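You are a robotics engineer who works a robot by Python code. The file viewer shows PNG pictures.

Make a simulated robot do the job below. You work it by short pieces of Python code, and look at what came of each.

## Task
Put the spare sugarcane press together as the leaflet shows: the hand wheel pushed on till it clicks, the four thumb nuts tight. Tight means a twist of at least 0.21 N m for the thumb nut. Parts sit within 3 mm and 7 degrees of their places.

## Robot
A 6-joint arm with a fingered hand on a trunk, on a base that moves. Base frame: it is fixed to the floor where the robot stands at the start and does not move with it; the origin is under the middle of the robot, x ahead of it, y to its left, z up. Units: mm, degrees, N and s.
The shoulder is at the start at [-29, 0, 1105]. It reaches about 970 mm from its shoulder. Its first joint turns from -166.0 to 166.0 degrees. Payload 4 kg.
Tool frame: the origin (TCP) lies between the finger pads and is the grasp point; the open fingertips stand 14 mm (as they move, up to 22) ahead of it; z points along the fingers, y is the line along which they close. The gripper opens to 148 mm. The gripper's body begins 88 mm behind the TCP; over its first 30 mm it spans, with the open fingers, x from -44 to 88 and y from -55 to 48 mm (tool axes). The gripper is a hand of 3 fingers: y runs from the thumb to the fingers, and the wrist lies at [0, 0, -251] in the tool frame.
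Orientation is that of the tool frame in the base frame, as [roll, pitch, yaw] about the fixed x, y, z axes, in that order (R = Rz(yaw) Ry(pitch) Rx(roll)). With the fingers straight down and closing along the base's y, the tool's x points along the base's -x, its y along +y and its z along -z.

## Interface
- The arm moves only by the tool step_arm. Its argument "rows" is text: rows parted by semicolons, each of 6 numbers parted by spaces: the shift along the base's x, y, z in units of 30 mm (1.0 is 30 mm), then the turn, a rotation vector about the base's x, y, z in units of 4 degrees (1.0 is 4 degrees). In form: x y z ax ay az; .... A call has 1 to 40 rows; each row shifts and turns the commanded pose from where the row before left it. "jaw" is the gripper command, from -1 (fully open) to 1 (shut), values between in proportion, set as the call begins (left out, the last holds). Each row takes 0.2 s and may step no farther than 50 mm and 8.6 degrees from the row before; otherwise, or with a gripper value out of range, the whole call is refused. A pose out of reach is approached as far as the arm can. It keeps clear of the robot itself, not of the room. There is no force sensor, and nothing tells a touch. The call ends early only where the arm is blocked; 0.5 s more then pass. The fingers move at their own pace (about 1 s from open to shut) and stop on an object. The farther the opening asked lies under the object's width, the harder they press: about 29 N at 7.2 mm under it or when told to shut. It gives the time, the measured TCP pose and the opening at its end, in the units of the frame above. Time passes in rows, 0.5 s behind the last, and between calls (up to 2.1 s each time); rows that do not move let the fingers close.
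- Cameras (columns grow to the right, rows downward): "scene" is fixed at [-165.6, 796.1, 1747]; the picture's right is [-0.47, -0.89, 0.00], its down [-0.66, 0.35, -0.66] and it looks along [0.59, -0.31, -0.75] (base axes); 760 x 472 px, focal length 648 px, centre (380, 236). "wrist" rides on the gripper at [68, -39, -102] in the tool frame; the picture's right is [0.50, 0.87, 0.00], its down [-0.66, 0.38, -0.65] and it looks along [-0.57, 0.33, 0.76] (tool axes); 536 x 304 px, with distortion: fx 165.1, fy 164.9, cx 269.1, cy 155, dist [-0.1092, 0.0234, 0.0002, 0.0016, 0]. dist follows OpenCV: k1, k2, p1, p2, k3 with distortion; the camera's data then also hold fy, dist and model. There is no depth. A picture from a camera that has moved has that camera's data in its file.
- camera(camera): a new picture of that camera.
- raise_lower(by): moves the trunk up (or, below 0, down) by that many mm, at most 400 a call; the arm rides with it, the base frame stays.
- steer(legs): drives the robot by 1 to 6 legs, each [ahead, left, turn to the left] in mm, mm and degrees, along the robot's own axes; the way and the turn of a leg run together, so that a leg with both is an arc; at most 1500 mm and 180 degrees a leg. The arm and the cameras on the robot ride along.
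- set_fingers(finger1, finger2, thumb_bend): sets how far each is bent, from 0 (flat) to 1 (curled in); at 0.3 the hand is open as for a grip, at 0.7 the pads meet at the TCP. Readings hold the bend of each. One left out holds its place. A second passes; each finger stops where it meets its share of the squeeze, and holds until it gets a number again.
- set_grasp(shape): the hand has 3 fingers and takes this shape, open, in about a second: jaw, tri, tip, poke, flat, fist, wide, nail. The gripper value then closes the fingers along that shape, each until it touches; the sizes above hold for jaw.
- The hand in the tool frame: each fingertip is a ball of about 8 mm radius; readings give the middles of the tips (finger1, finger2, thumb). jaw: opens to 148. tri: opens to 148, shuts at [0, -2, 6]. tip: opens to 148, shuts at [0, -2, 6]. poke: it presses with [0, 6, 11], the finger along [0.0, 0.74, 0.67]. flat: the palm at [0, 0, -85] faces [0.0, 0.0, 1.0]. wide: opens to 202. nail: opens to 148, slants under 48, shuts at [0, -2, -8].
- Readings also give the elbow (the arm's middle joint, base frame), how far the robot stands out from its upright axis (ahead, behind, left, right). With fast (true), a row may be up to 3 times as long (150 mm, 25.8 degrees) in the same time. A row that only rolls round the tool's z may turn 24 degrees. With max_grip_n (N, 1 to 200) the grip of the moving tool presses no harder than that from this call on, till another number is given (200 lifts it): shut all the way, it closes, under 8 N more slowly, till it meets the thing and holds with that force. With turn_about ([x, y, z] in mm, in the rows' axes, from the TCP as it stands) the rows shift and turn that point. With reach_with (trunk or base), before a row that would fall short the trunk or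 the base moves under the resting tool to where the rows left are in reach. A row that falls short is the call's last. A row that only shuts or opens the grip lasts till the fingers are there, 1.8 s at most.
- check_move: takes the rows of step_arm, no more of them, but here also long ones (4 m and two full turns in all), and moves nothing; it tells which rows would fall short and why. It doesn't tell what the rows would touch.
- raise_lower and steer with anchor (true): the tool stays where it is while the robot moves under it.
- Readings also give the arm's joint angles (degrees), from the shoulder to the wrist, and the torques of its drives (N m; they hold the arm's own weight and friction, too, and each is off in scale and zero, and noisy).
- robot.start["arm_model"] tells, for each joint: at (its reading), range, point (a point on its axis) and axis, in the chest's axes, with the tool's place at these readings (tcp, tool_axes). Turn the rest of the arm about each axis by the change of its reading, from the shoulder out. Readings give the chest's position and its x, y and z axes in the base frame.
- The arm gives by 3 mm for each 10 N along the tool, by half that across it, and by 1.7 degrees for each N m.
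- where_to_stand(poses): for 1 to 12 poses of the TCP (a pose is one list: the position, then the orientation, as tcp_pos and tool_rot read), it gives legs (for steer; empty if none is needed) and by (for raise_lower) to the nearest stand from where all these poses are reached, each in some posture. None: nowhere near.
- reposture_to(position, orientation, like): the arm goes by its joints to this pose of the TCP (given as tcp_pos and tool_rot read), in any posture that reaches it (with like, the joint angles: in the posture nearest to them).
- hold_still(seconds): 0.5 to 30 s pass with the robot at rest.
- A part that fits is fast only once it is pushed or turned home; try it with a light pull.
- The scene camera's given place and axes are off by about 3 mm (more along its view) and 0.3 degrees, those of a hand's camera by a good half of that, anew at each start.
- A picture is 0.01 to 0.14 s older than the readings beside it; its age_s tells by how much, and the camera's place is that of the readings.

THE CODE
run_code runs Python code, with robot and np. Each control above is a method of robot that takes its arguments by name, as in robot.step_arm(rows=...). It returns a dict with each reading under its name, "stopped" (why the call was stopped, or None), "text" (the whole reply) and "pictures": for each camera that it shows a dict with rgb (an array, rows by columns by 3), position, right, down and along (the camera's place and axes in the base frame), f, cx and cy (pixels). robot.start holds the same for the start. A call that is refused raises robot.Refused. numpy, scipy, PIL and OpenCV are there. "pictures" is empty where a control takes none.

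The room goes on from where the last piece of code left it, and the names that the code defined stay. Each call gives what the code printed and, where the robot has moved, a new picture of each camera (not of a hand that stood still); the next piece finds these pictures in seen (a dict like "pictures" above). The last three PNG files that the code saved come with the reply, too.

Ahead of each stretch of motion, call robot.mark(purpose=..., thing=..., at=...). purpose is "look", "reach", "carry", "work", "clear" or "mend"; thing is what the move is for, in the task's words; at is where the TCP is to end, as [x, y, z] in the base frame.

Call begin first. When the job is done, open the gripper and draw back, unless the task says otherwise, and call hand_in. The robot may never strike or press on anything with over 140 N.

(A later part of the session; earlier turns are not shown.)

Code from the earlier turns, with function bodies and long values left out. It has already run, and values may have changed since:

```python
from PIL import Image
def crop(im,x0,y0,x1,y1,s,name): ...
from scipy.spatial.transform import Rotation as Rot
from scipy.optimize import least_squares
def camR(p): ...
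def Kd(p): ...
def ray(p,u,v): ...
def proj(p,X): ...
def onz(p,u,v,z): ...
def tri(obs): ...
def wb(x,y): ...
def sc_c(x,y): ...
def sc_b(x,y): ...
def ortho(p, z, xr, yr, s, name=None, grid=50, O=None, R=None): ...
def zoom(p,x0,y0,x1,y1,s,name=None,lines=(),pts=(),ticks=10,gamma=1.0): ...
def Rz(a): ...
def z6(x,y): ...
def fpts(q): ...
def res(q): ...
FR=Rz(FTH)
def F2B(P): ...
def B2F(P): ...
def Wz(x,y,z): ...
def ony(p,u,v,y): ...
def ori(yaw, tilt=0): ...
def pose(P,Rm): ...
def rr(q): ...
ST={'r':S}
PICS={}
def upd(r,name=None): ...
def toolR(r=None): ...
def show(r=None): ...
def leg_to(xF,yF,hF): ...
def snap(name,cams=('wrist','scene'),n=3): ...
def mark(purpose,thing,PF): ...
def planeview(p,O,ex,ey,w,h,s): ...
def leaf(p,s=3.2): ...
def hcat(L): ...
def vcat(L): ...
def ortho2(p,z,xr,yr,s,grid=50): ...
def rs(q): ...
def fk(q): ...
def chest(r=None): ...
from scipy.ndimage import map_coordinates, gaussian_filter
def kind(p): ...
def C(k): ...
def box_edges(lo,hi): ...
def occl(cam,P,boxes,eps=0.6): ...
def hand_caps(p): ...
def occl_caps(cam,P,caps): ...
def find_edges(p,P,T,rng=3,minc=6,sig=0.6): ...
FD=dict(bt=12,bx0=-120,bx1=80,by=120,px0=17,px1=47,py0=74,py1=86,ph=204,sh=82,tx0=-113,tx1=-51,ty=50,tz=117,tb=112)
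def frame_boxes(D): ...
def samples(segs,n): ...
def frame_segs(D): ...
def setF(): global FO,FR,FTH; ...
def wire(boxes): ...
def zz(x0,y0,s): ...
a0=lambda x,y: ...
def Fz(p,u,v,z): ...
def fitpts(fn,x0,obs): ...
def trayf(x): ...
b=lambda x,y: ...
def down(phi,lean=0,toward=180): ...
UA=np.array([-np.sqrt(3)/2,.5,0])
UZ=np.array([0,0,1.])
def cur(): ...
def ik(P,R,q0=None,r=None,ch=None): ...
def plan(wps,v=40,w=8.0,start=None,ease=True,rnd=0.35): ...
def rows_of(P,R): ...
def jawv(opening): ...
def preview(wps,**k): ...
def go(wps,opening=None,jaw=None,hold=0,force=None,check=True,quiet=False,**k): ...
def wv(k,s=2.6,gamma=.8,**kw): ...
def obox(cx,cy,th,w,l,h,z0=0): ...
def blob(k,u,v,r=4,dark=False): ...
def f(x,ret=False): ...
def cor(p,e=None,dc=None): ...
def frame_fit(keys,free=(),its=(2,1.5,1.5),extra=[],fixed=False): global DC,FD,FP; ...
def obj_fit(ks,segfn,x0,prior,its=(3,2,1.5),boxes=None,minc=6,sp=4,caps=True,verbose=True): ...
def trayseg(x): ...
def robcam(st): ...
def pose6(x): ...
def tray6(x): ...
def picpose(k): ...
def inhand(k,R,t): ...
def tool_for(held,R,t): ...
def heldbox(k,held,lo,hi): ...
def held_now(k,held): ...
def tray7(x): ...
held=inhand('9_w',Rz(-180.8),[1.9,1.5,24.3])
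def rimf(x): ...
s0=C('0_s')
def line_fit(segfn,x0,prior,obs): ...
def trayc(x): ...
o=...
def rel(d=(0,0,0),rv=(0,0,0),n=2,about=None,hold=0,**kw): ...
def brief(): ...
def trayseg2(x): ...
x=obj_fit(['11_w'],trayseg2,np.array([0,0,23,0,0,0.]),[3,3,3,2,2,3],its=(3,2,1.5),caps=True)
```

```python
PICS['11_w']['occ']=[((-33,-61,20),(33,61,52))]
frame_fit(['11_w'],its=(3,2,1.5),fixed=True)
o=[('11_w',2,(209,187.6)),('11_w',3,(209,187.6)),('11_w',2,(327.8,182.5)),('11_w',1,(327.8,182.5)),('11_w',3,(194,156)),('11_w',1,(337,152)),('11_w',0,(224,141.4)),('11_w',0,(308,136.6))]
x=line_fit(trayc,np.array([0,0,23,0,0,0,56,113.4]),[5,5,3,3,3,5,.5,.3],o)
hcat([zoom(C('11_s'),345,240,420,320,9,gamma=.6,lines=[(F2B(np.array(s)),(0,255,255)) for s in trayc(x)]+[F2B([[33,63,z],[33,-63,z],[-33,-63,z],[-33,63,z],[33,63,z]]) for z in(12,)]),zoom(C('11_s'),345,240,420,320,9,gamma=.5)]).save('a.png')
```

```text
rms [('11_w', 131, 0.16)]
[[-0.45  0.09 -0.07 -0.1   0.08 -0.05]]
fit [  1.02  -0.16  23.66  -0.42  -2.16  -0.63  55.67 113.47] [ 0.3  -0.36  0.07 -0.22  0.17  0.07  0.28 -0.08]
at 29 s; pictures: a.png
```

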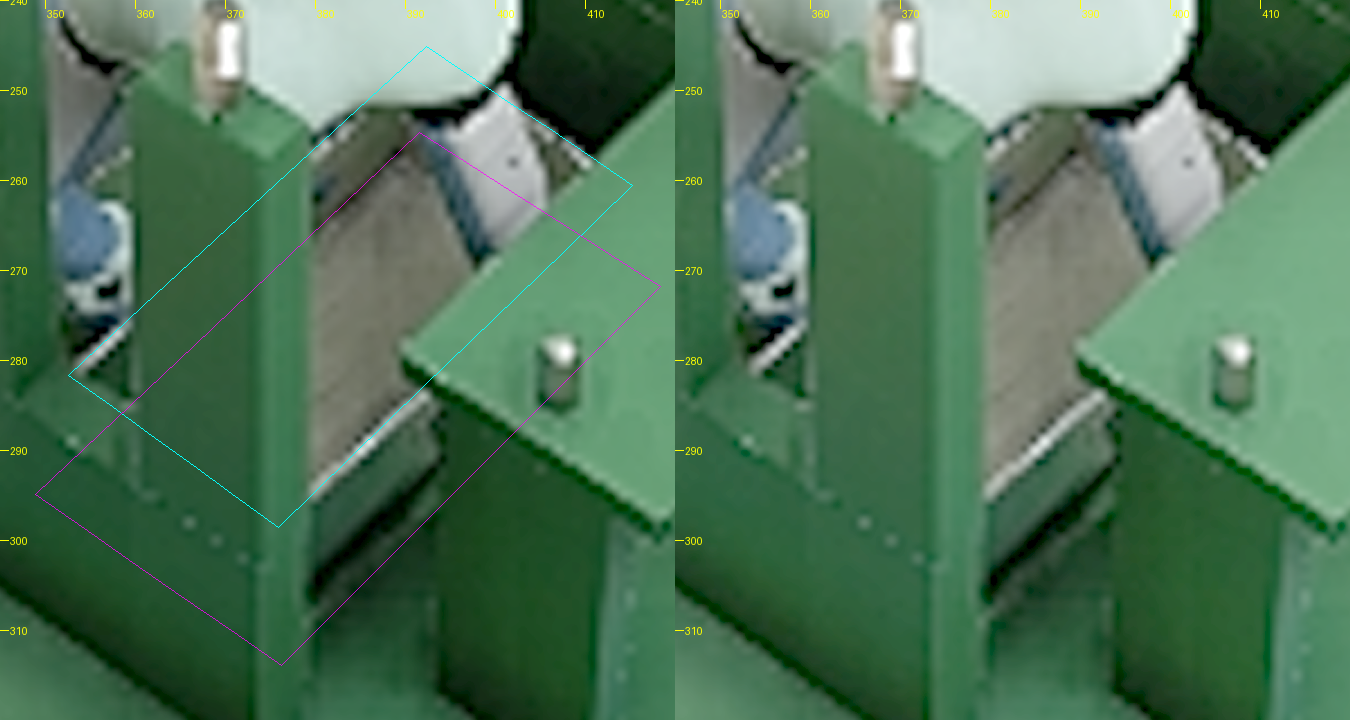

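```python
rel((-1.2,0.2,-4),(0.3,1.2,0.6),n=2,about=(1,0,23.7)); brief()
rel((0,0,-8.5),n=3); brief()
```

```text
tcp [16.8 -4.2 43.8] phi 177.2 tilt [-0.5 -1.3] w 62.5 tq [-1.2, -12.32, 0.14, -1.98, 0.22, 0.22, 0.05] tips [[22.0, 1.4, 1.3], [-45.3, 20.8, 5.8], [0.1, -34.6, 3.2]]
tcp [15.7 -3.9 39.3] phi 177.2 tilt [-0.5 -1.1] w 63.2 tq [-1.8, -8.99, 0.13, -1.24, 0.05, -0.15, -0.09] tips [[21.8, 1.9, 0.3], [-46.2, 22.2, 5.4], [0.4, -32.2, 1.6]]
at 30 s; pictures: scene, wrist
```

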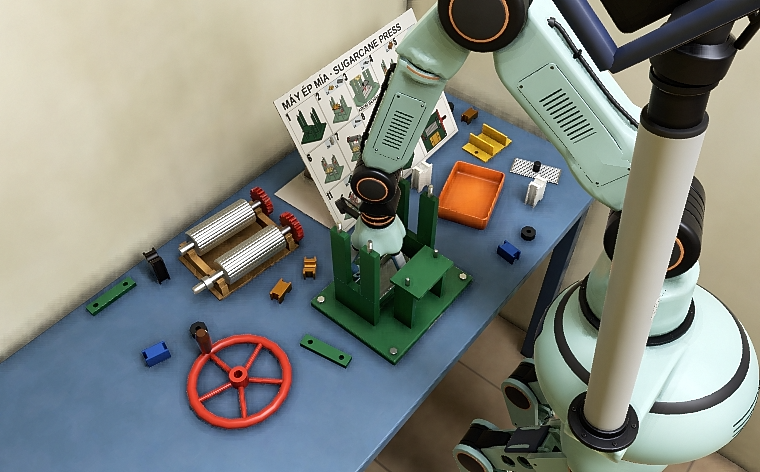

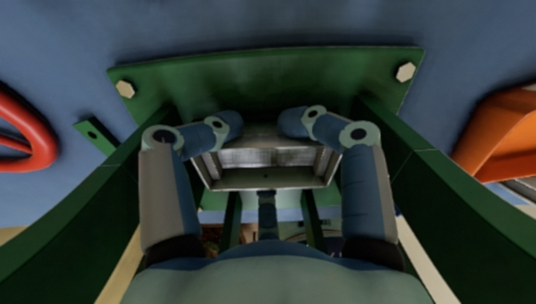

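```python
snap('12')
hcat([zoom(C('12_w'),170,90,370,210,4,gamma=.6),zoom(C('12_s'),345,240,420,320,7,gamma=.5)]).save('a.png')
hcat([zoom(C('3_w'),55,35,135,100,8,gamma=.5),zoom(C('1_w'),265,60,325,115,9,gamma=.45)]).save('b.png')
```

```text
at 30 s; pictures: a.png, b.png
```

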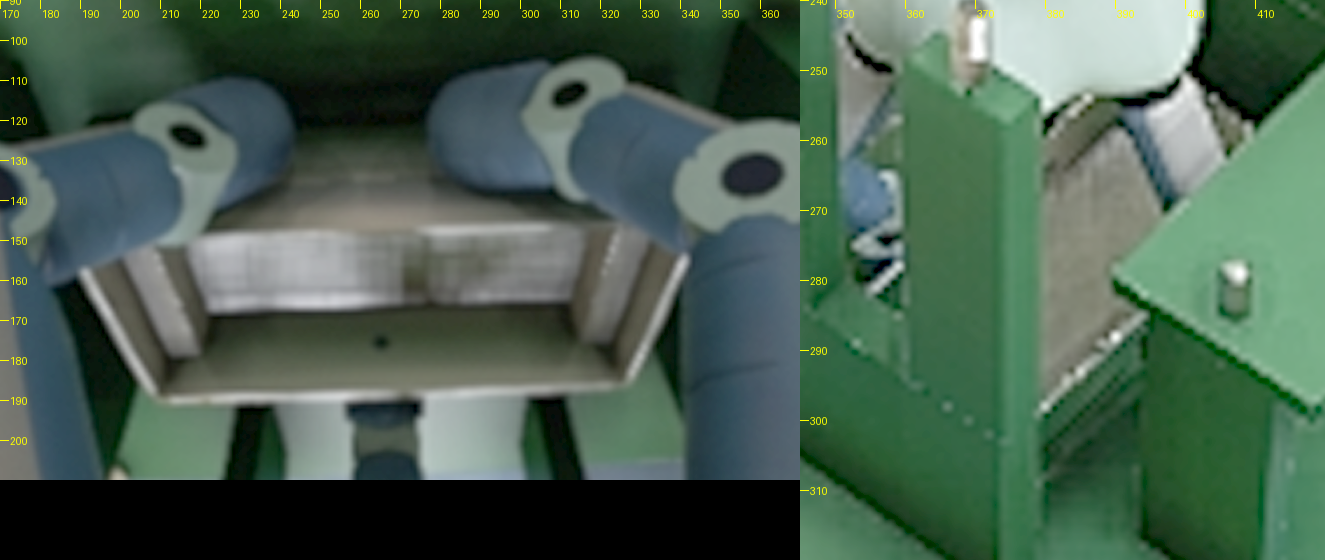

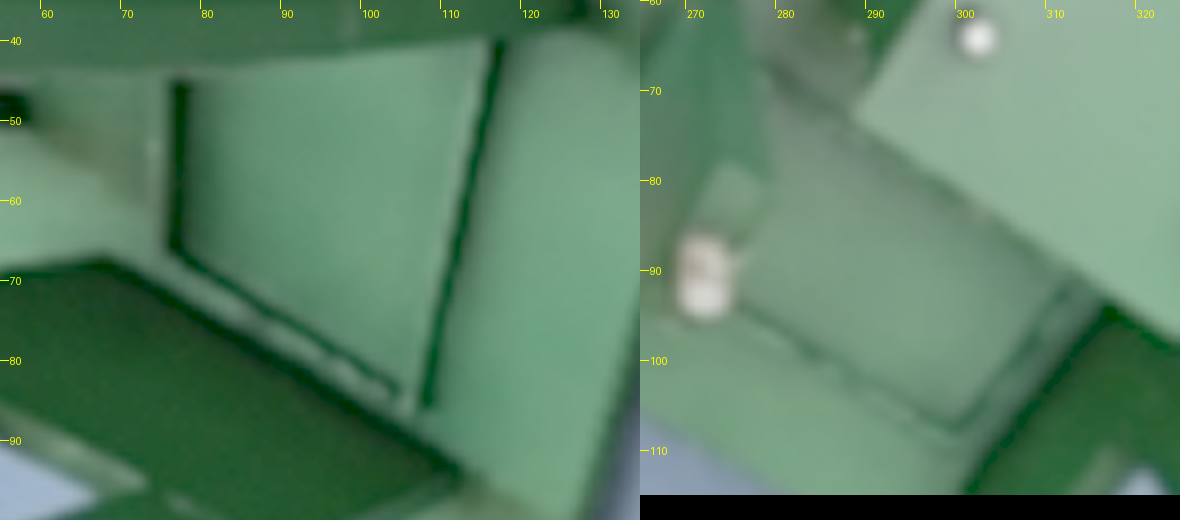

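```python
PICS['12_w']['occ']=[((-33,-61,15),(33,61,52))]
frame_fit(['12_w'],its=(3,2,1.5),fixed=True)
a4=zz(170,90,4); a7=lambda x,y:(345+(x-800)/7,240+y/7)
o=[('12_w',2,a4(158,400)),('12_w',3,a4(158,400)),('12_w',2,a4(628,384)),('12_w',1,a4(628,384)),('12_w',3,a4(84,272)),('12_w',1,a4(684,260)),('12_w',0,a4(205,232)),('12_w',0,a4(575,224)),
('12_s',2,a7(1045,408)),('12_s',2,a7(1117,336)),('12_s',0,a7(872,294)),('12_s',0,a7(1050,126)),('12_s',0,a7(1082,101)),('12_s',1,a7(1232,112))]
x=line_fit(trayc,np.array([0,0,18,0,-5,0,56,113.4]),[5,5,5,3,8,5,.5,.3],o)
R,t=pose6(x); print((np.array([[29,58,0],[29,-58,0],[-29,-58,0],[-29,58,0]])@R.T+t))
c3=C('3_w'); a8=zz(55,35,8)
for n,uv in [('front rim inner foot',(186,150)),('front rim inner top',(168,150)),('back rim outer foot',(470,230)),('back rim outer top',(456,228)),('back rim inner top',(435,225))]: print(n,[Fz(c3,*a8(*uv),z)[0].round(1) for z in (12,16,18,20)])
```

```text
rms [('12_w', 132, 0.15)]
[[-0.23  0.5   0.42 -0.11 -0.05 -0.04]]
fit [ -0.17   0.22  21.26  -0.48  -6.29  -1.    55.88 113.74] [-0.21 -0.18  0.46 -0.05 -0.47 -0.58 -0.68  0.27 -0.21  0.12  0.6  -0.05  0.38  0.09]
[[ 29.7  57.7  23.9]
 [ 27.6 -58.3  24.9]
 [-30.1 -57.3  18.6]
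 [-27.9  58.7  17.6]]
front rim inner foot [np.float64(-31.3), np.float64(-28.3), np.float64(-26.8), np.float64(-25.3)]
front rim inner top [np.float64(-35.0), np.float64(-32.0), np.float64(-30.4), np.float64(-28.9)]
back rim outer foot [np.float64(34.0), np.float64(36.4), np.float64(37.5), np.float64(38.7)]
back rim outer top [np.float64(30.7), np.float64(33.0), np.float64(34.2), np.float64(35.4)]
back rim inner top [np.float64(25.6), np.float64(28.0), np.float64(29.2), np.float64(30.4)]
at 30 s; pictures: none, as the robot has not moved
```

```python
def sweep(k1,k2,xr,yr,zs,sig=4):
    out=[]
    for z in zs:
        A=[np.array(ortho2(C(k),z,xr,yr,1,0)).astype(float).sum(2) for k in(k1,k2)]
        A=[(gaussian_filter(a,1.5)-gaussian_filter(a,sig*2))[12:-12,12:-12] for a in A]
        out.append((A[0]*A[1]).sum()/np.sqrt((A[0]**2).sum()*(A[1]**2).sum()))
    return np.array(out)
zs=np.arange(-10,11,2)
with np.printoptions(precision=2):
    print(zs)
    print(sweep('4_w','5_w',(180,300),(430,560),zs)); print(sweep('4_w','6_w',(150,270),(430,560),zs)); print(sweep('8_w','9_w',(-40,110),(-215,-130),zs))
hcat([zoom(C('9_w'),80,50,170,170,6,gamma=.6,lines=wire(frame_boxes(FD)[:1])),zoom(C('3_w'),120,0,170,120,6,gamma=.6,lines=wire(frame_boxes(FD)[:1])),zoom(C('6_w'),80,50,140,150,7,gamma=.6,lines=wire(frame_boxes(FD)[:1]))]).save('a.png')
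```

```text
[-10  -8  -6  -4  -2   0   2   4   6   8  10]
[0.36 0.35 0.33 0.31 0.3  0.29 0.28 0.26 0.25 0.24 0.23]
[-0.11 -0.11 -0.11 -0.11 -0.12 -0.12 -0.12 -0.12 -0.12 -0.12 -0.13]
[-0.09 -0.06 -0.03 -0.02 -0.01  0.01  0.02  0.04  0.05  0.05  0.04]
at 30 s; pictures: a.png
```

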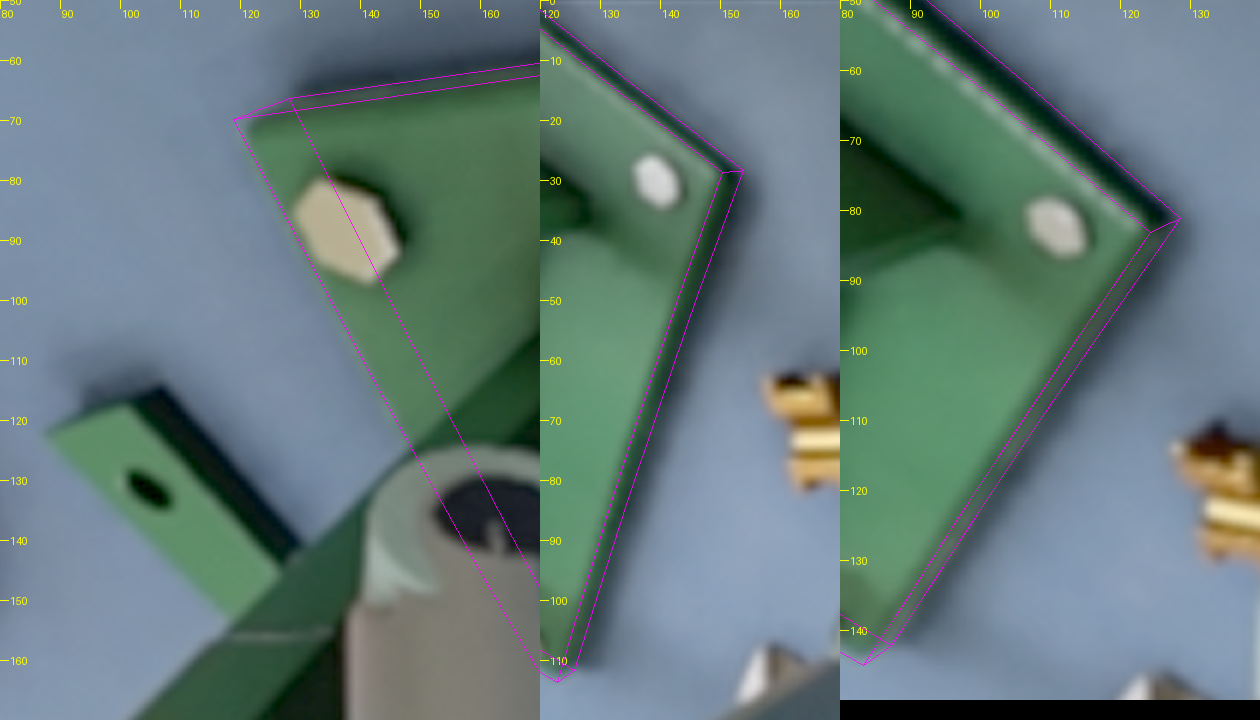

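```python
def T3(*o): 
    X,e=tri([(C(k),u,v) for k,u,v in o]); return B2F(X),e
print('cap hole',*T3(('9_w',*blob('9_w',104.8,131.5,6,True)),('8_w',*blob('8_w',177.7,82.7,3,True)),('6_w',*blob('6_w',107.7,26,5,True)),('0_s',309.8,341.5)))
print('bolt',*T3(('9_w',137.3,88.3),('8_w',*blob('8_w',207.6,56.7,5)),('6_w',111,82.3),('3_w',139.6,30.2)))
c=C('9_w')
for z in(6,8,10): print(z,Fz(c,101.3,117,z),[Fz(c,106.5,114.3,z-t)[:2] for t in(6,8,10)])
print('rim corner (front right inner top)',*T3(('3_w',76,66.5),('8_w',298.3,103.3)))
print('rim corner (back right inner top)',*T3(('3_w',104.5,83.5),('8_w',299.6,72.7),('0_s',*b(1011,132))))
print(ST['r']['joint torques'])
```

```text
cap hole [ 21.4 181.1   8.2] [ 0.5 -0.1 -0.1  0.2 -0.   0.3 -0.2  0.1]
bolt [ 65.1 106.1  17.6] [ 0.9 -0.3 -0.4 -0.2  0.2  0.2 -0.5 -0.4]
6 [ 37.9 175.6   6. ] [array([ 37.9, 174.3]), array([ 37.1, 176.6]), array([ 36.3, 179. ])]
8 [ 38.8 173.1   8. ] [array([ 38.7, 171.9]), array([ 37.9, 174.3]), array([ 37.1, 176.6])]
10 [ 39.6 170.5  10. ] [array([ 39.5, 169.5]), array([ 38.7, 171.9]), array([ 37.9, 174.3])]
rim corner (front right inner top) [-32.3 -60.2  15. ] [-0.1 -0.1  0.  -0.1]
rim corner (back right inner top) [ 28.8 -57.6  19.1] [ 0.1  0.7 -0.2  0.4 -0.2  0.5]
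[-1.8, -8.99, 0.13, -1.24, 0.05, -0.15, -0.09]
at 30 s; pictures: none, as the robot has not moved
```

```python
rel((-3,0,3.5),(0,0,0.9),n=3,about=(0,0,20)); brief()
rel((0,0,-3),n=2); brief(); snap('13')
hcat([zoom(C('13_w'),170,90,370,210,4,gamma=.6),zoom(C('13_s'),345,240,420,320,7,gamma=.5)]).save('a.png')
```

```text
tcp [14.3 -2.4 38.5] phi 177.1 tilt [-1. -1.] w 60.8 tq [-1.73, -13.13, 0.14, 0.48, -0.24, 0.96, -0.28] tips [[23.0, 1.3, 0.8], [-44.5, 22.8, 5.5], [0.0, -32.5, 3.0]]
tcp [14.4 -2.2 38.1] phi 177.0 tilt [-1.  -0.9] w 60.8 tq [-1.6, -8.85, 0.18, 1.15, -0.07, 0.92, -0.31] tips [[23.0, 1.3, 0.8], [-44.5, 22.8, 5.5], [0.0, -32.5, 3.0]]
at 32 s; pictures: scene, wrist, a.png
```

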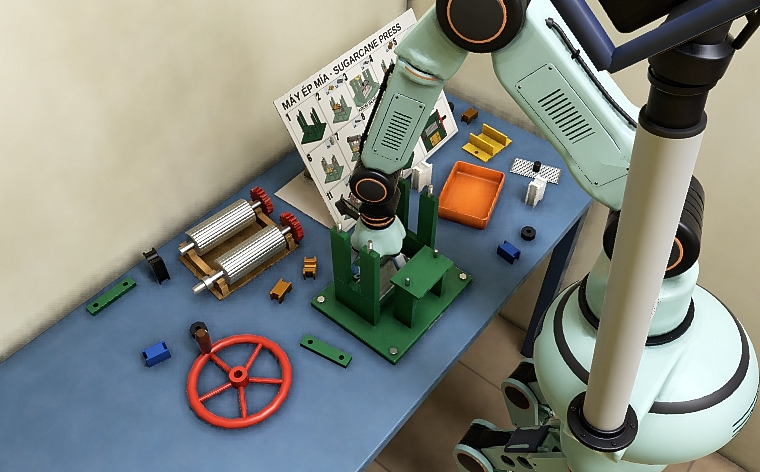

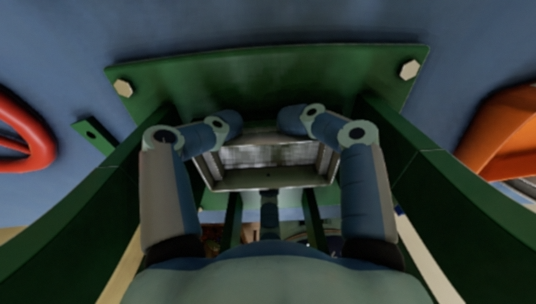

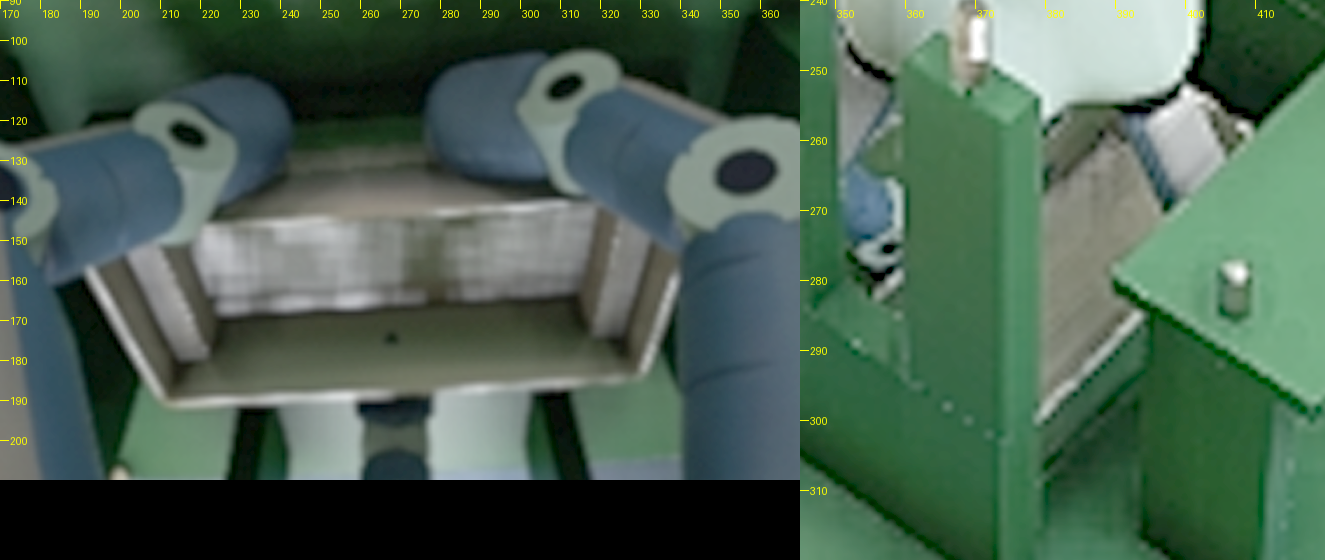

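```python
PICS['13_w']['occ']=[((-33,-61,15),(33,61,52))]
frame_fit(['13_w'],its=(3,2,1.5),fixed=True)
o=[('13_w',2,a4(168,403)),('13_w',3,a4(168,403)),('13_w',2,a4(642,374)),('13_w',1,a4(642,374)),('13_w',3,a4(91,273)),('13_w',1,a4(677,275)),('13_w',0,a4(205,218)),('13_w',0,a4(580,201)),
('13_s',2,a7(1043,414)),('13_s',2,a7(1138,319)),('13_s',0,a7(876,297)),('13_s',0,a7(1052,132)),('13_s',1,a7(1232,112))]
x=line_fit(trayc,np.array([0,0,18,0,-3,0,56,113.4]),[5,5,5,3,8,5,.5,.3],o)
R,t=pose6(x); print((np.array([[29,58,0],[29,-58,0],[-29,-58,0],[-29,58,0]])@R.T+t))
```

```text
rms [('13_w', 130, 0.28)]
[[-0.8  -0.06 -0.25 -0.12  0.08 -0.1 ]]
fit [ -0.72  -0.17  18.98  -0.16  -3.19   0.58  56.1  113.76] [-0.37  0.17  0.54 -0.16 -0.79 -0.38 -1.01  0.53 -0.13 -0.2   0.26  0.62 -0.27]
[[ 27.7  58.1  20.4]
 [ 28.8 -57.9  20.7]
 [-29.1 -58.5  17.5]
 [-30.2  57.5  17.2]]
at 32 s; pictures: none, as the robot has not moved
```

```python
FDIR=[np.array([np.cos(a),np.sin(a),0]) for a in np.radians([30,150,270])]
def finger_pts(r):
    B=np.array([40,-91.]); D=np.array([r,-13.]); d=D-B; L=min(np.linalg.norm(d),87.6); th=np.arctan2(d[0],d[1])+np.arccos((54**2+L*L-33.7**2)/(2*54*L))
    return B,B+54*np.array([np.sin(th),np.cos(th)]),D,np.array([r,6.])
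def hand_spheres(rs):
    if np.isscalar(rs): rs=[rs]*3
    o=[]
    for n,u,r in zip(('f1','f2','th'),FDIR,rs):
        Q=[u*p[0]+UZ*p[1] for p in finger_pts(r)]
        for i,(rad,m) in enumerate(((10.5,8),(10,6),(9.5,4))):
            for s in np.linspace(0,1,m): o.append((n+'pmd'[i],Q[i]+(Q[i+1]-Q[i])*s,rad))
    for a in np.radians(np.arange(0,360,20)):
        u=np.array([np.cos(a),np.sin(a),0])
        for rr,z in((36,-100),(36,-115),(26,-135),(24,-160),(24,-185)): o.append(('body',u*rr+UZ*z,13))
    for x in(-18,0,18):
        for y in(-18,0,18): o.append(('palm',np.array([x,y,-98.]),13))
    for a,z,rad in((-55,-112,8),(-68,-112,8),(-84,-105,13),(-92,-116,13),(-80,-134,5)): o.append(('cam',UA*a+UZ*z,rad))
    o.append(('wrist',UZ*-215,45)); o.append(('wrist',UZ*-251,52))
    return [n for n,_,_ in o],np.array([p for _,p,_ in o]),np.array([r for _,_,r in o],float)
OBS={}
def obs_box(name,lo,hi,R=None,t=(0,0,0)): OBS[name]=('box',np.array(lo,float),np.array(hi,float),np.eye(3) if R is None else R,np.array(t,float))
def obs_cyl(name,a,b,r): OBS[name]=('cyl',np.array(a,float),np.array(b,float),r)
def sdist(o,P):
    if o[0]=='box':
        Q=(P-o[4])@o[3]; d=np.maximum(o[1]-Q,Q-o[2]); return np.linalg.norm(np.maximum(d,0),axis=1)+np.minimum(d.max(1),0)
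    if o[0]=='tor':
        Q=P-o[1]; h=Q@o[2]; rr=np.linalg.norm(Q-h[:,None]*o[2],axis=1); return np.hypot(rr-o[3],h)-o[4]
    ax=o[2]-o[1]; L=np.linalg.norm(ax); ax=ax/L; Q=P-o[1]; h=Q@ax; d=np.stack([np.linalg.norm(Q-h[:,None]*ax,axis=1)-o[3],np.maximum(-h,h-L)],1)
    return np.linalg.norm(np.maximum(d,0),axis=1)+np.minimum(d.max(1),0)
def clear(P,R,rs,skip=(),lim=12,pr=True,arm=False):
    P=np.atleast_2d(P); R=np.array(R).reshape(-1,3,3); N,Q,rad=hand_spheres(rs); best={}; q=None
    for i,(p,r) in enumerate(zip(P,R)):
        X=p+Q@r.T; N2=N; rad2=rad
        if arm:
            q,e=ik(p,r,q); c,Cm=chest(); pts=B2F(c+fk(q)[2]@Cm.T); fa=np.linspace(pts[5],pts[4],8); fb=np.linspace(pts[4],pts[3],4); ua=np.linspace(pts[3],pts[1],8)
            X=np.r_[X,fa,fb,ua]; N2=N+['forearm']*8+['elbow']*4+['upper']*8; rad2=np.r_[rad,[46]*8,[60]*12]
        for k,o in OBS.items():
            if k in skip: continue
            d=sdist(o,X)-rad2; j=d.argmin()
            if d[j]<best.get(k,(1e9,))[0]: best[k]=(round(float(d[j]),1),N2[j],i)
    L=sorted([(v,k) for k,v in best.items() if v[0]<lim])
    if pr: print('clear:',[(k,)+v for v,k in L])
    return min(v[0] for v in best.values())
for n,bx in zip(['base','shelf','wallL','postLB','postLF','wallR','postRB','postRF'],frame_boxes(FD)): obs_box(n,*bx)
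obs_box('legL',(-100,35,12),(-60,47,112)); obs_box('legR',(-100,-47,12),(-60,-35,112))
for sx,a_ in((1,'B'),(-1,'F')):
    for sy,b_ in((1,'L'),(-1,'R')): obs_cyl('stud'+b_+a_,(sx*32,sy*79.3,205),(sx*32,sy*79.3,231),4.2)
obs_box('table',(-192,-570,-30),(410,740,0)); obs_box('backwall',(416,-1000,-700),(600,1000,1500)); obs_box('rightwall',(-1000,-800,-700),(600,-588,1500))
obs_box('leaflet',(0,-472,0),(4,-42,302),Rot.from_euler('y',30,degrees=True).as_matrix(),(155,0,0))
obs_box('tray',(-30,-58,12),(29,58,45))
P0,R0=cur(); tip=P0+R0@(UA*56+UZ*6)
def about(P,R,pt,rv,d=(0,0,0)):
    M=Rot.from_rotvec(np.radians(rv)).as_matrix(); return pt+M@(P-pt)+np.array(d,float),M@R
clear(P0,R0,56)
wps=[about(P0,R0,tip,(0,9,0),(0,0,6))+(8,),about(P0,R0,tip,(0,15,0),(0,0,24))+(12,),about(P0,R0,tip,(0,15,0),(14,0,50))+(20,),about(P0,R0,tip,(0,10,0),(30,0,110))]
clear(*plan(wps,w=4),56)
mark('clear','juice tray',(50,0,150))
rel((2.5,0,6.5),n=2); brief()
upd(robot.step_arm(rows='0 0 0 0 0 0',jaw=jawv(98))); brief(); snap('14')
hcat([zoom(C('14_w'),170,90,370,210,4,gamma=.6),zoom(C('14_s'),345,240,420,320,7,gamma=.5)]).save('a.png')
```

```text
clear: [('postRB', 0.4, 'f1p', 0), ('wallR', 0.6, 'f1p', 0), ('tray', 1.3, 'f1d', 0), ('shelf', 3.0, 'f2p', 0), ('postLB', 7.6, 'thp', 0), ('wallL', 7.6, 'thp', 0), ('base', 9.4, 'thd', 0)]
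clear: [('tray', -0.3, 'f1d', 4), ('postRB', 0.4, 'f1p', 1), ('wallR', 0.4, 'f1p', 1), ('shelf', 3.0, 'f2p', 0), ('base', 4.5, 'thd', 3), ('postLB', 7.6, 'thp', 0), ('wallL', 7.6, 'thp', 0)]
tcp [15.  -2.8 38.6] phi 177.3 tilt [-1.3 -1.2] w 60.6 tq [-1.27, -17.07, 0.23, -3.42, -0.31, -0.14, -0.13] tips [[21.7, 1.7, 1.2], [-44.5, 22.8, 5.5], [0.0, -32.5, 3.0]]
tcp [15.6 -2.3 39.9] phi 177.6 tilt [-0.8 -1.4] w 98.7 tq [-1.21, -15.79, 0.12, -3.21, 0.09, 0.0, 0.03] tips [[49.1, 27.7, 5.6], [-50.1, 29.4, 6.3], [0.3, -56.3, 4.7]]
at 34 s; pictures: scene, wrist, a.png
```

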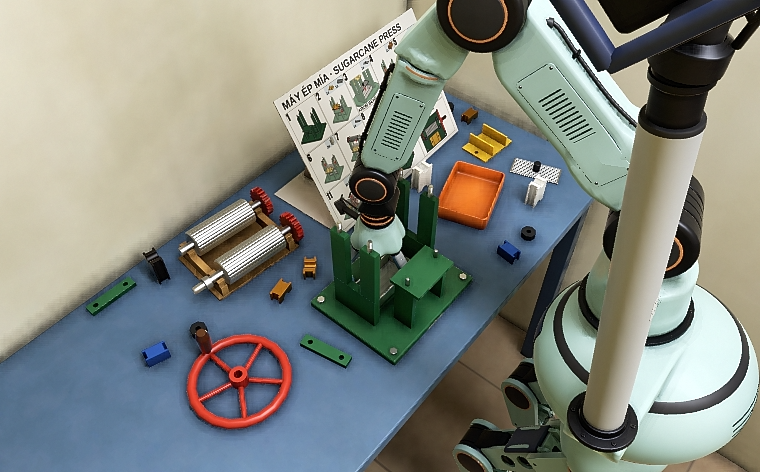

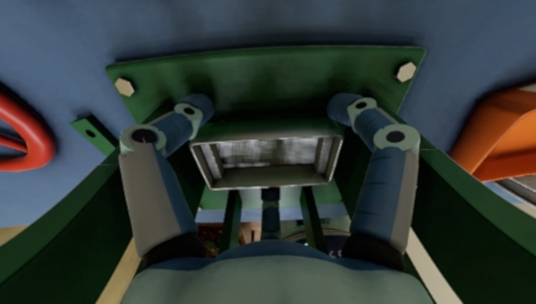

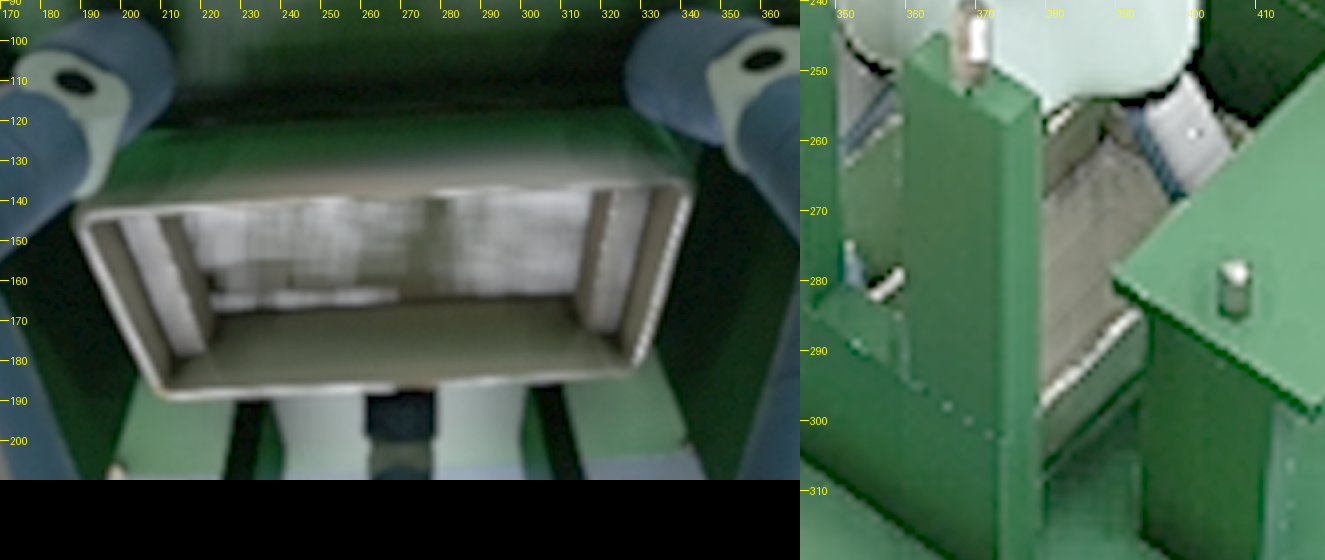

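```python
PICS['14_w']['occ']=[((-33,-61,15),(33,61,52))]
frame_fit(['14_w'],its=(3,2,1.5),fixed=True)
o=[('14_w',2,a4(162,396)),('14_w',3,a4(162,396)),('14_w',2,a4(637,368)),('14_w',1,a4(637,368)),('14_w',3,a4(82,215)),('14_w',0,a4(82,215)),('14_w',1,a4(689,178)),('14_w',0,a4(689,178)),
('14_s',2,a7(1045,404)),('14_s',2,a7(1130,318)),('14_s',0,a7(876,296)),('14_s',0,a7(1052,127)),('14_s',1,a7(1232,114))]
x=line_fit(trayc,np.array([0,0,18,0,0,0,56,113.4]),[5,5,5,3,8,5,1.5,1.5],o)
R,t=pose6(x); print((np.array([[29,58,0],[29,-58,0],[-29,-58,0],[-29,58,0]])@R.T+t))
```

```text
rms [('14_w', 125, 0.19)]
[[-0.56  0.22 -0.23 -0.03  0.14  0.09]]
fit [ -0.9    0.07  17.01   0.32   0.38   0.78  55.17 113.24] [ 0.06 -0.42  0.35 -0.13  0.34  0.06  0.4   0.26 -0.22 -0.17 -0.25 -0.3  -0.74]
[[ 27.3  58.5  17.1]
 [ 28.9 -57.5  16.5]
 [-29.1 -58.3  16.9]
 [-30.7  57.7  17.5]]
at 34 s; pictures: none, as the robot has not moved
```

```python
L=[(F2B([[xx,60,z],[xx,-60,z]]),col) for xx,z,col in((-33.5,12,(255,0,255)),(-30,17,(255,255,0)),(-30,43,(0,255,255)))]
hcat([zoom(C(k),374,280,400,316,16,gamma=.5,lines=l,ticks=5) for k,l in(('0_s',L),('14_s',[]),('14_s',L))]).save('a.png')
```

```text
at 34 s; pictures: a.png
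```

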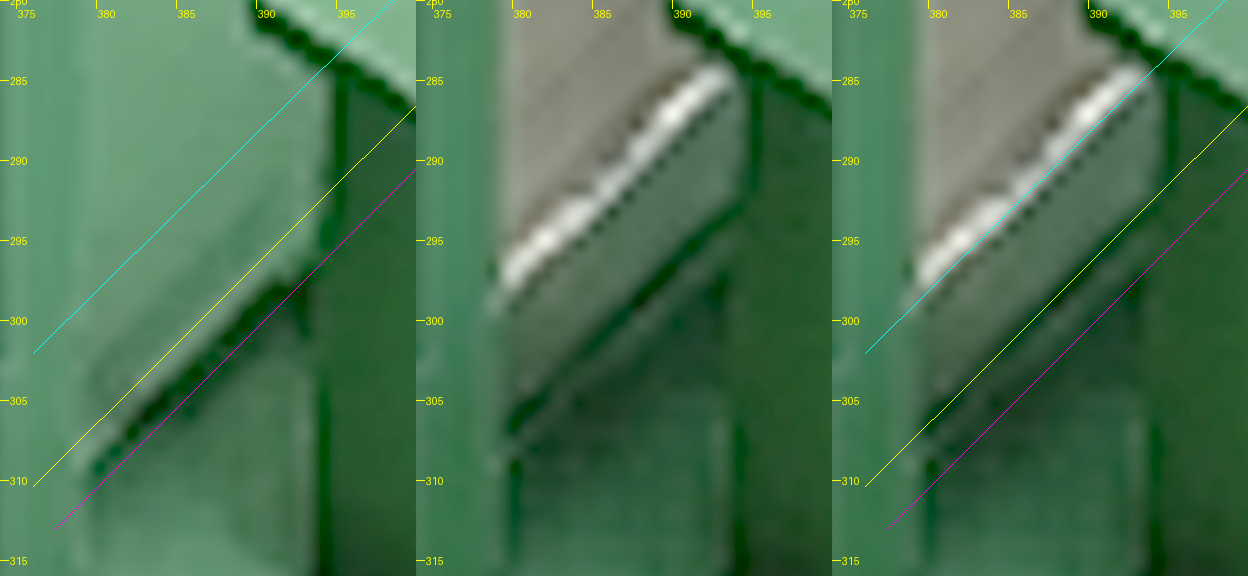

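```python
s0=C('0_s')
zoom(s0,400,95,570,275,7.5,'a.png',gamma=.8)
```

```text
at 34 s; pictures: a.png
```

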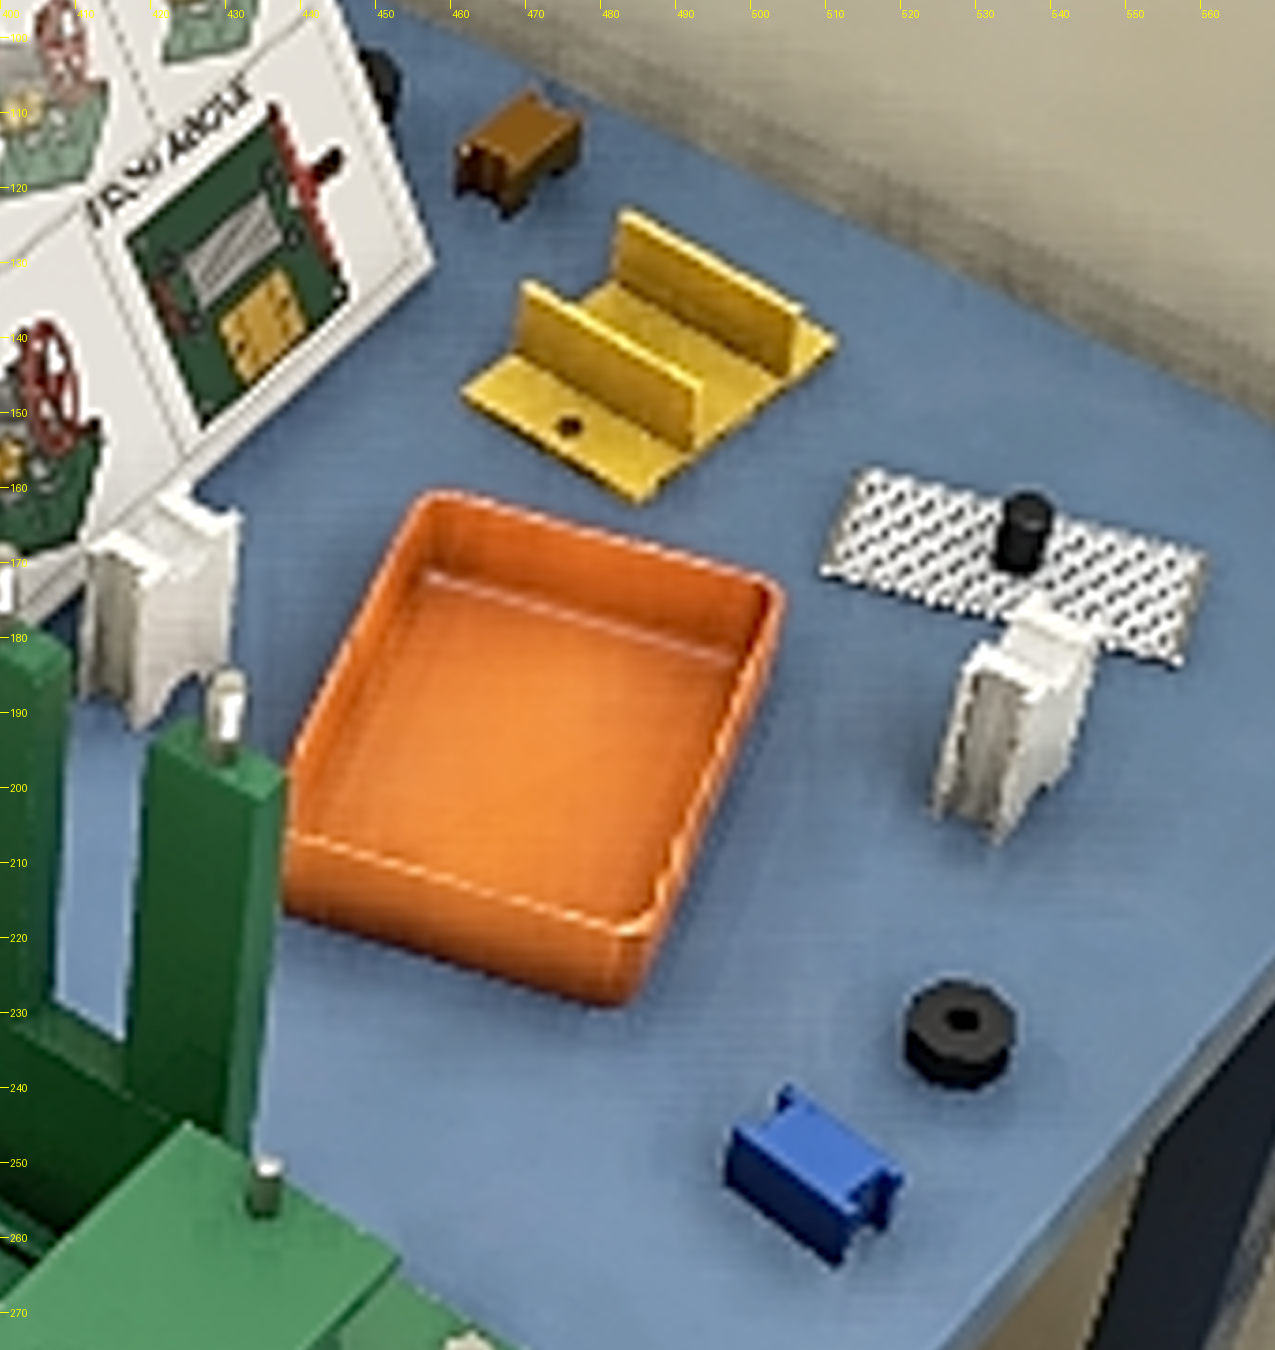

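```python
g=zz(400,95,7.5)
def guidef(x):
    cx,cy,th,l,w,t,wy,wt,h,hx,hy=x
    P=np.array([[l/2,w/2,t],[-l/2,w/2,t],[-l/2,-w/2,t],[l/2,wy,h],[-l/2,wy,h],[l/2,-wy,h],[-l/2,-wy,h],[hx,hy,t],[l/2,wy+wt/2,t],[-l/2,wy+wt/2,t],[l/2,-wy+wt/2,t],[-l/2,-wy+wt/2,t],[-l/2,w/2,0],[hx,-hy,t]])
    return P@Rz(th).T+[cx,cy,0]
o=[(s0,i,g(*uv)) for i,uv in enumerate([(461,392),(640,497),(838,340),(527,285),(699,385),(626,212),(800,311),(570,427),(516,356),(692,448),(614,282),(790,376),(640,505)])]
o+=[(C('0_w'),7,wb(1057,513)),(C('0_w'),13,wb(1162,532)),(C('1_w'),7,(126.2,33)),(C('1_w'),0,(129.2,49)),(C('1_w'),1,(133,21)),(C('8_w'),7,(510,36))]
gx,e=fitpts(guidef,[75,-465,0,72,100,3,22,4,28,0,40],o); print(gx,e)
print('strainer',[Fz(s0,*g(*uv),2) for uv in[(866,467),(1210,553),(1181,666),(821,571)]],Fz(s0,*g(1028,503),24),Fz(s0,*g(1020,561),2))
print('orange',[Fz(s0,*g(*uv),32) for uv in[(428,487),(790,580),(640,938)]])
print('spA',[Fz(s0,*g(*uv),0) for uv in[(936,818),(999,842)]],'spB',[Fz(s0,*g(*uv),0) for uv in[(80,700),(138,730)]])
print('bronze R',Fz(s0,*g(519,133),20),'nut',Fz(s0,*g(962,1020),15),'blue',Fz(s0,*g(816,1150),24))
print('nuts',Fz(C('0_w'),*wb(1163,331),15),Fz(C('0_w'),*wb(1170,393),15),Fz(C('1_w'),89,70.5,15))
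hcat([leaf(C('0_s'),3).crop((900,690,1320,975)).resize((840,570),Image.BICUBIC),leaf(C('1_w'),3).crop((900,690,1320,975)).resize((840,570),Image.BICUBIC)]).resize((1400,475)).save('a.png')
```

```text
[  76.5 -468.2   -3.8   67.3   99.7    3.7   24.5   -1.    31.     0.6   38.8] 0.36
strainer [array([   2.1, -472.7,    2. ]), array([ -96.8, -505.8,    2. ]), array([-114.1, -457.6,    2. ]), array([ -12. , -424.7,    2. ])] [ -53.1 -466.4   24. ] [ -55.1 -466.4    2. ]
orange [array([  81.8, -351.2,   32. ]), array([ -20.8, -385.5,   32. ]), array([ -65. , -240.9,   32. ])]
spA [array([ -90.7, -360.6,    0. ]), array([-109.3, -363.9,    0. ])] spB [array([ 124.6, -242.6,    0. ]), array([ 104.2, -243.6,    0. ])]
bronze R [ 162.6 -518.4   20. ] nut [-141.2 -285.8   15. ] blue [-138.5 -214.2   24. ]
nuts [ 310.  -506.3   15. ] [ 221.4 -512.3   15. ] [ 219.7 -517.6   15. ]
at 34 s; pictures: a.png
```

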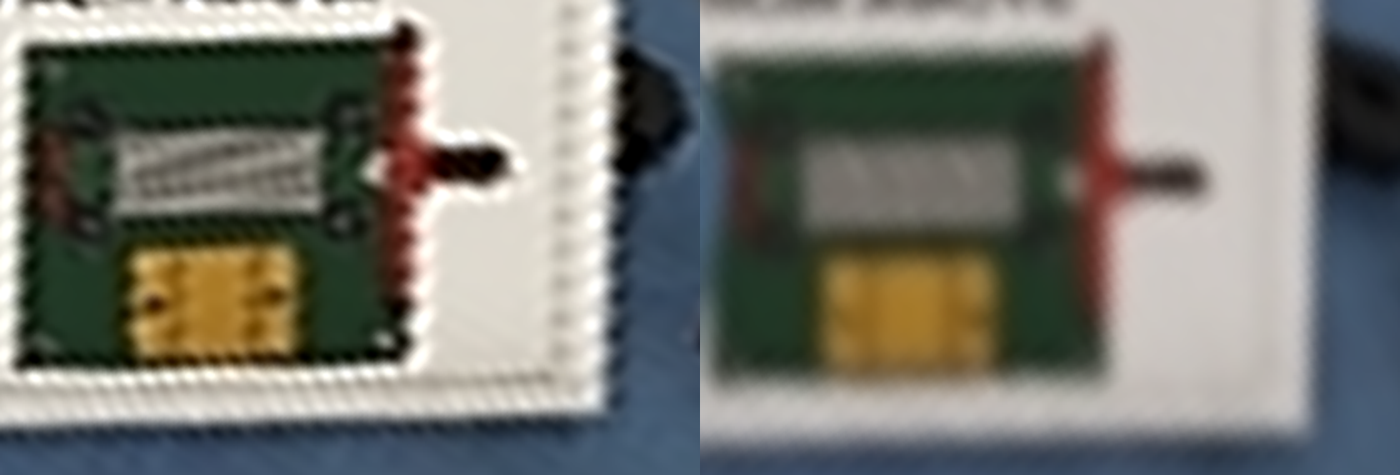

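```python
obs_box('tray',(-29.5,-58,12),(28,58,43))
obs_box('orange',(-56,-76,0),(56,76,33),Rz(18),(8,-296,0)); obs_box('spA',(-11,-22,0),(11,22,56),Rz(10),(-96,-383,0)); obs_box('spB',(-11,-22,0),(11,22,56),Rz(3),(115,-264,0))
P0,R0=cur(); tip=P0+R0@(UA*57+UZ*6)
wps=[about(P0,R0,tip,(0.5,6,0),(0,2,6))+(8,),about(P0,R0,tip,(1,13,0),(1,3,25))+(12,),about(P0,R0,tip,(1,13,0),(14,3,50))+(20,),((52,0,125),down(180,6,0))]
clear(*plan(wps,w=4),57)
go(wps,w=4); brief()
def gpose(gx,z,side=-1):
    R=Rz(gx[2]); return R@[0,side*(24.5+3.5),0]+[gx[0],gx[1],z],down(-150+gx[2])
Pg,Rg=gpose(gx,95)
wps=[((70,-20,275),down(-175)),((76,-250,270),down(-160)),((Pg[0],Pg[1],170),Rg),(Pg,Rg,25)]
clear(*plan(wps),32,arm=True,lim=30); preview(wps)
```

```text
clear: [('postRB', 0.7, 'f1p', 0), ('shelf', 1.0, 'f2p', 4), ('wallR', 1.7, 'f1p', 0), ('tray', 2.2, 'f2d', 2), ('postLB', 6.8, 'thp', 0), ('wallL', 6.9, 'thp', 1), ('base', 9.6, 'thd', 2)]
err [ 0.1 -2.1  0.5] [0.1 0.  0.2]
tcp [ 52.1  -2.1 125.5] phi -179.8 tilt [-6.   0.1] w 97.9 tq [-1.33, -15.6, 0.15, -5.19, 0.21, 0.18, 0.06] tips [[49.1, 27.7, 5.6], [-50.1, 29.4, 6.3], [0.3, -56.3, 4.7]]
clear: [('postRB', 29.1, 'body', 0), ('studRB', 29.1, 'body', 1)]
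22 rows; qmin [-14.7   7.3   0.   84.7  -2.2  40.   47.9] qmax [ 41.4  42.9   0.  112.8   7.9  54.4 135.3] end [40.9 42.9  0.  85.2  7.9 45.7 47.9] err 0.0
at 36 s; pictures: scene, wrist
```

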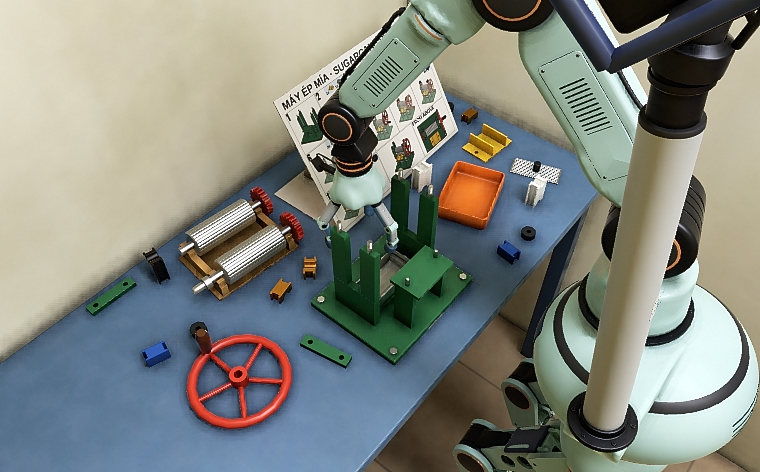

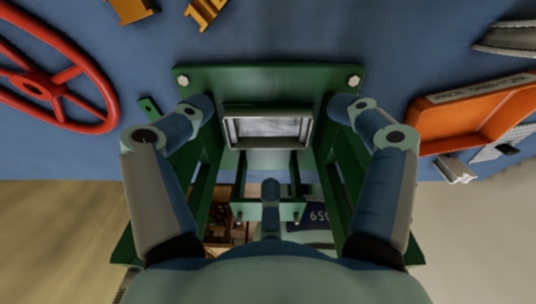

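```python
snap('15',('wrist',))
mark('reach','feed guide',(Pg[0],Pg[1],28))
go(wps,opening=44); brief(); snap('16',('wrist',))
def guideseg(x):
    R,t=pose6(x); l,w,th,wy,wt,h=x[6:12]
    Sg=[((l/2,w/2,th),(-l/2,w/2,th)),((l/2,-w/2,th),(-l/2,-w/2,th))]
    for s in(1,-1):
        Sg+=[((s*l/2,w/2,th),(s*l/2,wy+wt,th)),((s*l/2,-w/2,th),(s*l/2,-wy-wt,th)),((s*l/2,wy-wt,th),(s*l/2,-wy+wt,th))]
        Sg+=[((l/2,s*wy,h),(-l/2,s*wy,h))]
    return [(R@np.array(a)+t,R@np.array(b)+t) for a,b in Sg]
def circ(c,r,n=16,ax=(0,0,1),a0=0,a1=360):
    ax=np.array(ax,float); ax/=np.linalg.norm(ax); u=np.cross(ax,[0,1,0] if abs(ax[1])<.9 else [1,0,0]); u/=np.linalg.norm(u); v=np.cross(ax,u); a=np.radians(np.linspace(a0,a1,n+1))
    return np.array(c)+r*(np.outer(np.cos(a),u)+np.outer(np.sin(a),v))
def L2(segs,col=(0,255,255)): return [(F2B(np.array(s)),col) for s in segs]
g6=np.array([gx[0],gx[1],0,0,0,gx[2],67.5,100,3.5,24.5,3,31])
wv('16_w',lines=L2(guideseg(g6))).save('a.png')
zoom(C('15_w'),400,60,536,120,8,gamma=.7).rotate(180).save('b.png')
```

```text
err [-1.5  3.9 -2. ] [0.3 0.2 0.1]
tcp [  73.2 -492.2   93. ] phi -153.7 tilt [-0.2  0.3] w 44.5 tq [1.23, -20.7, 0.17, -5.75, 0.15, -0.04, 0.04] tips [[26.0, 15.5, 6.3], [-26.4, 15.4, 6.0], [-0.1, -29.9, 5.4]]
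at 41 s; pictures: scene, wrist, a.png, b.png
```

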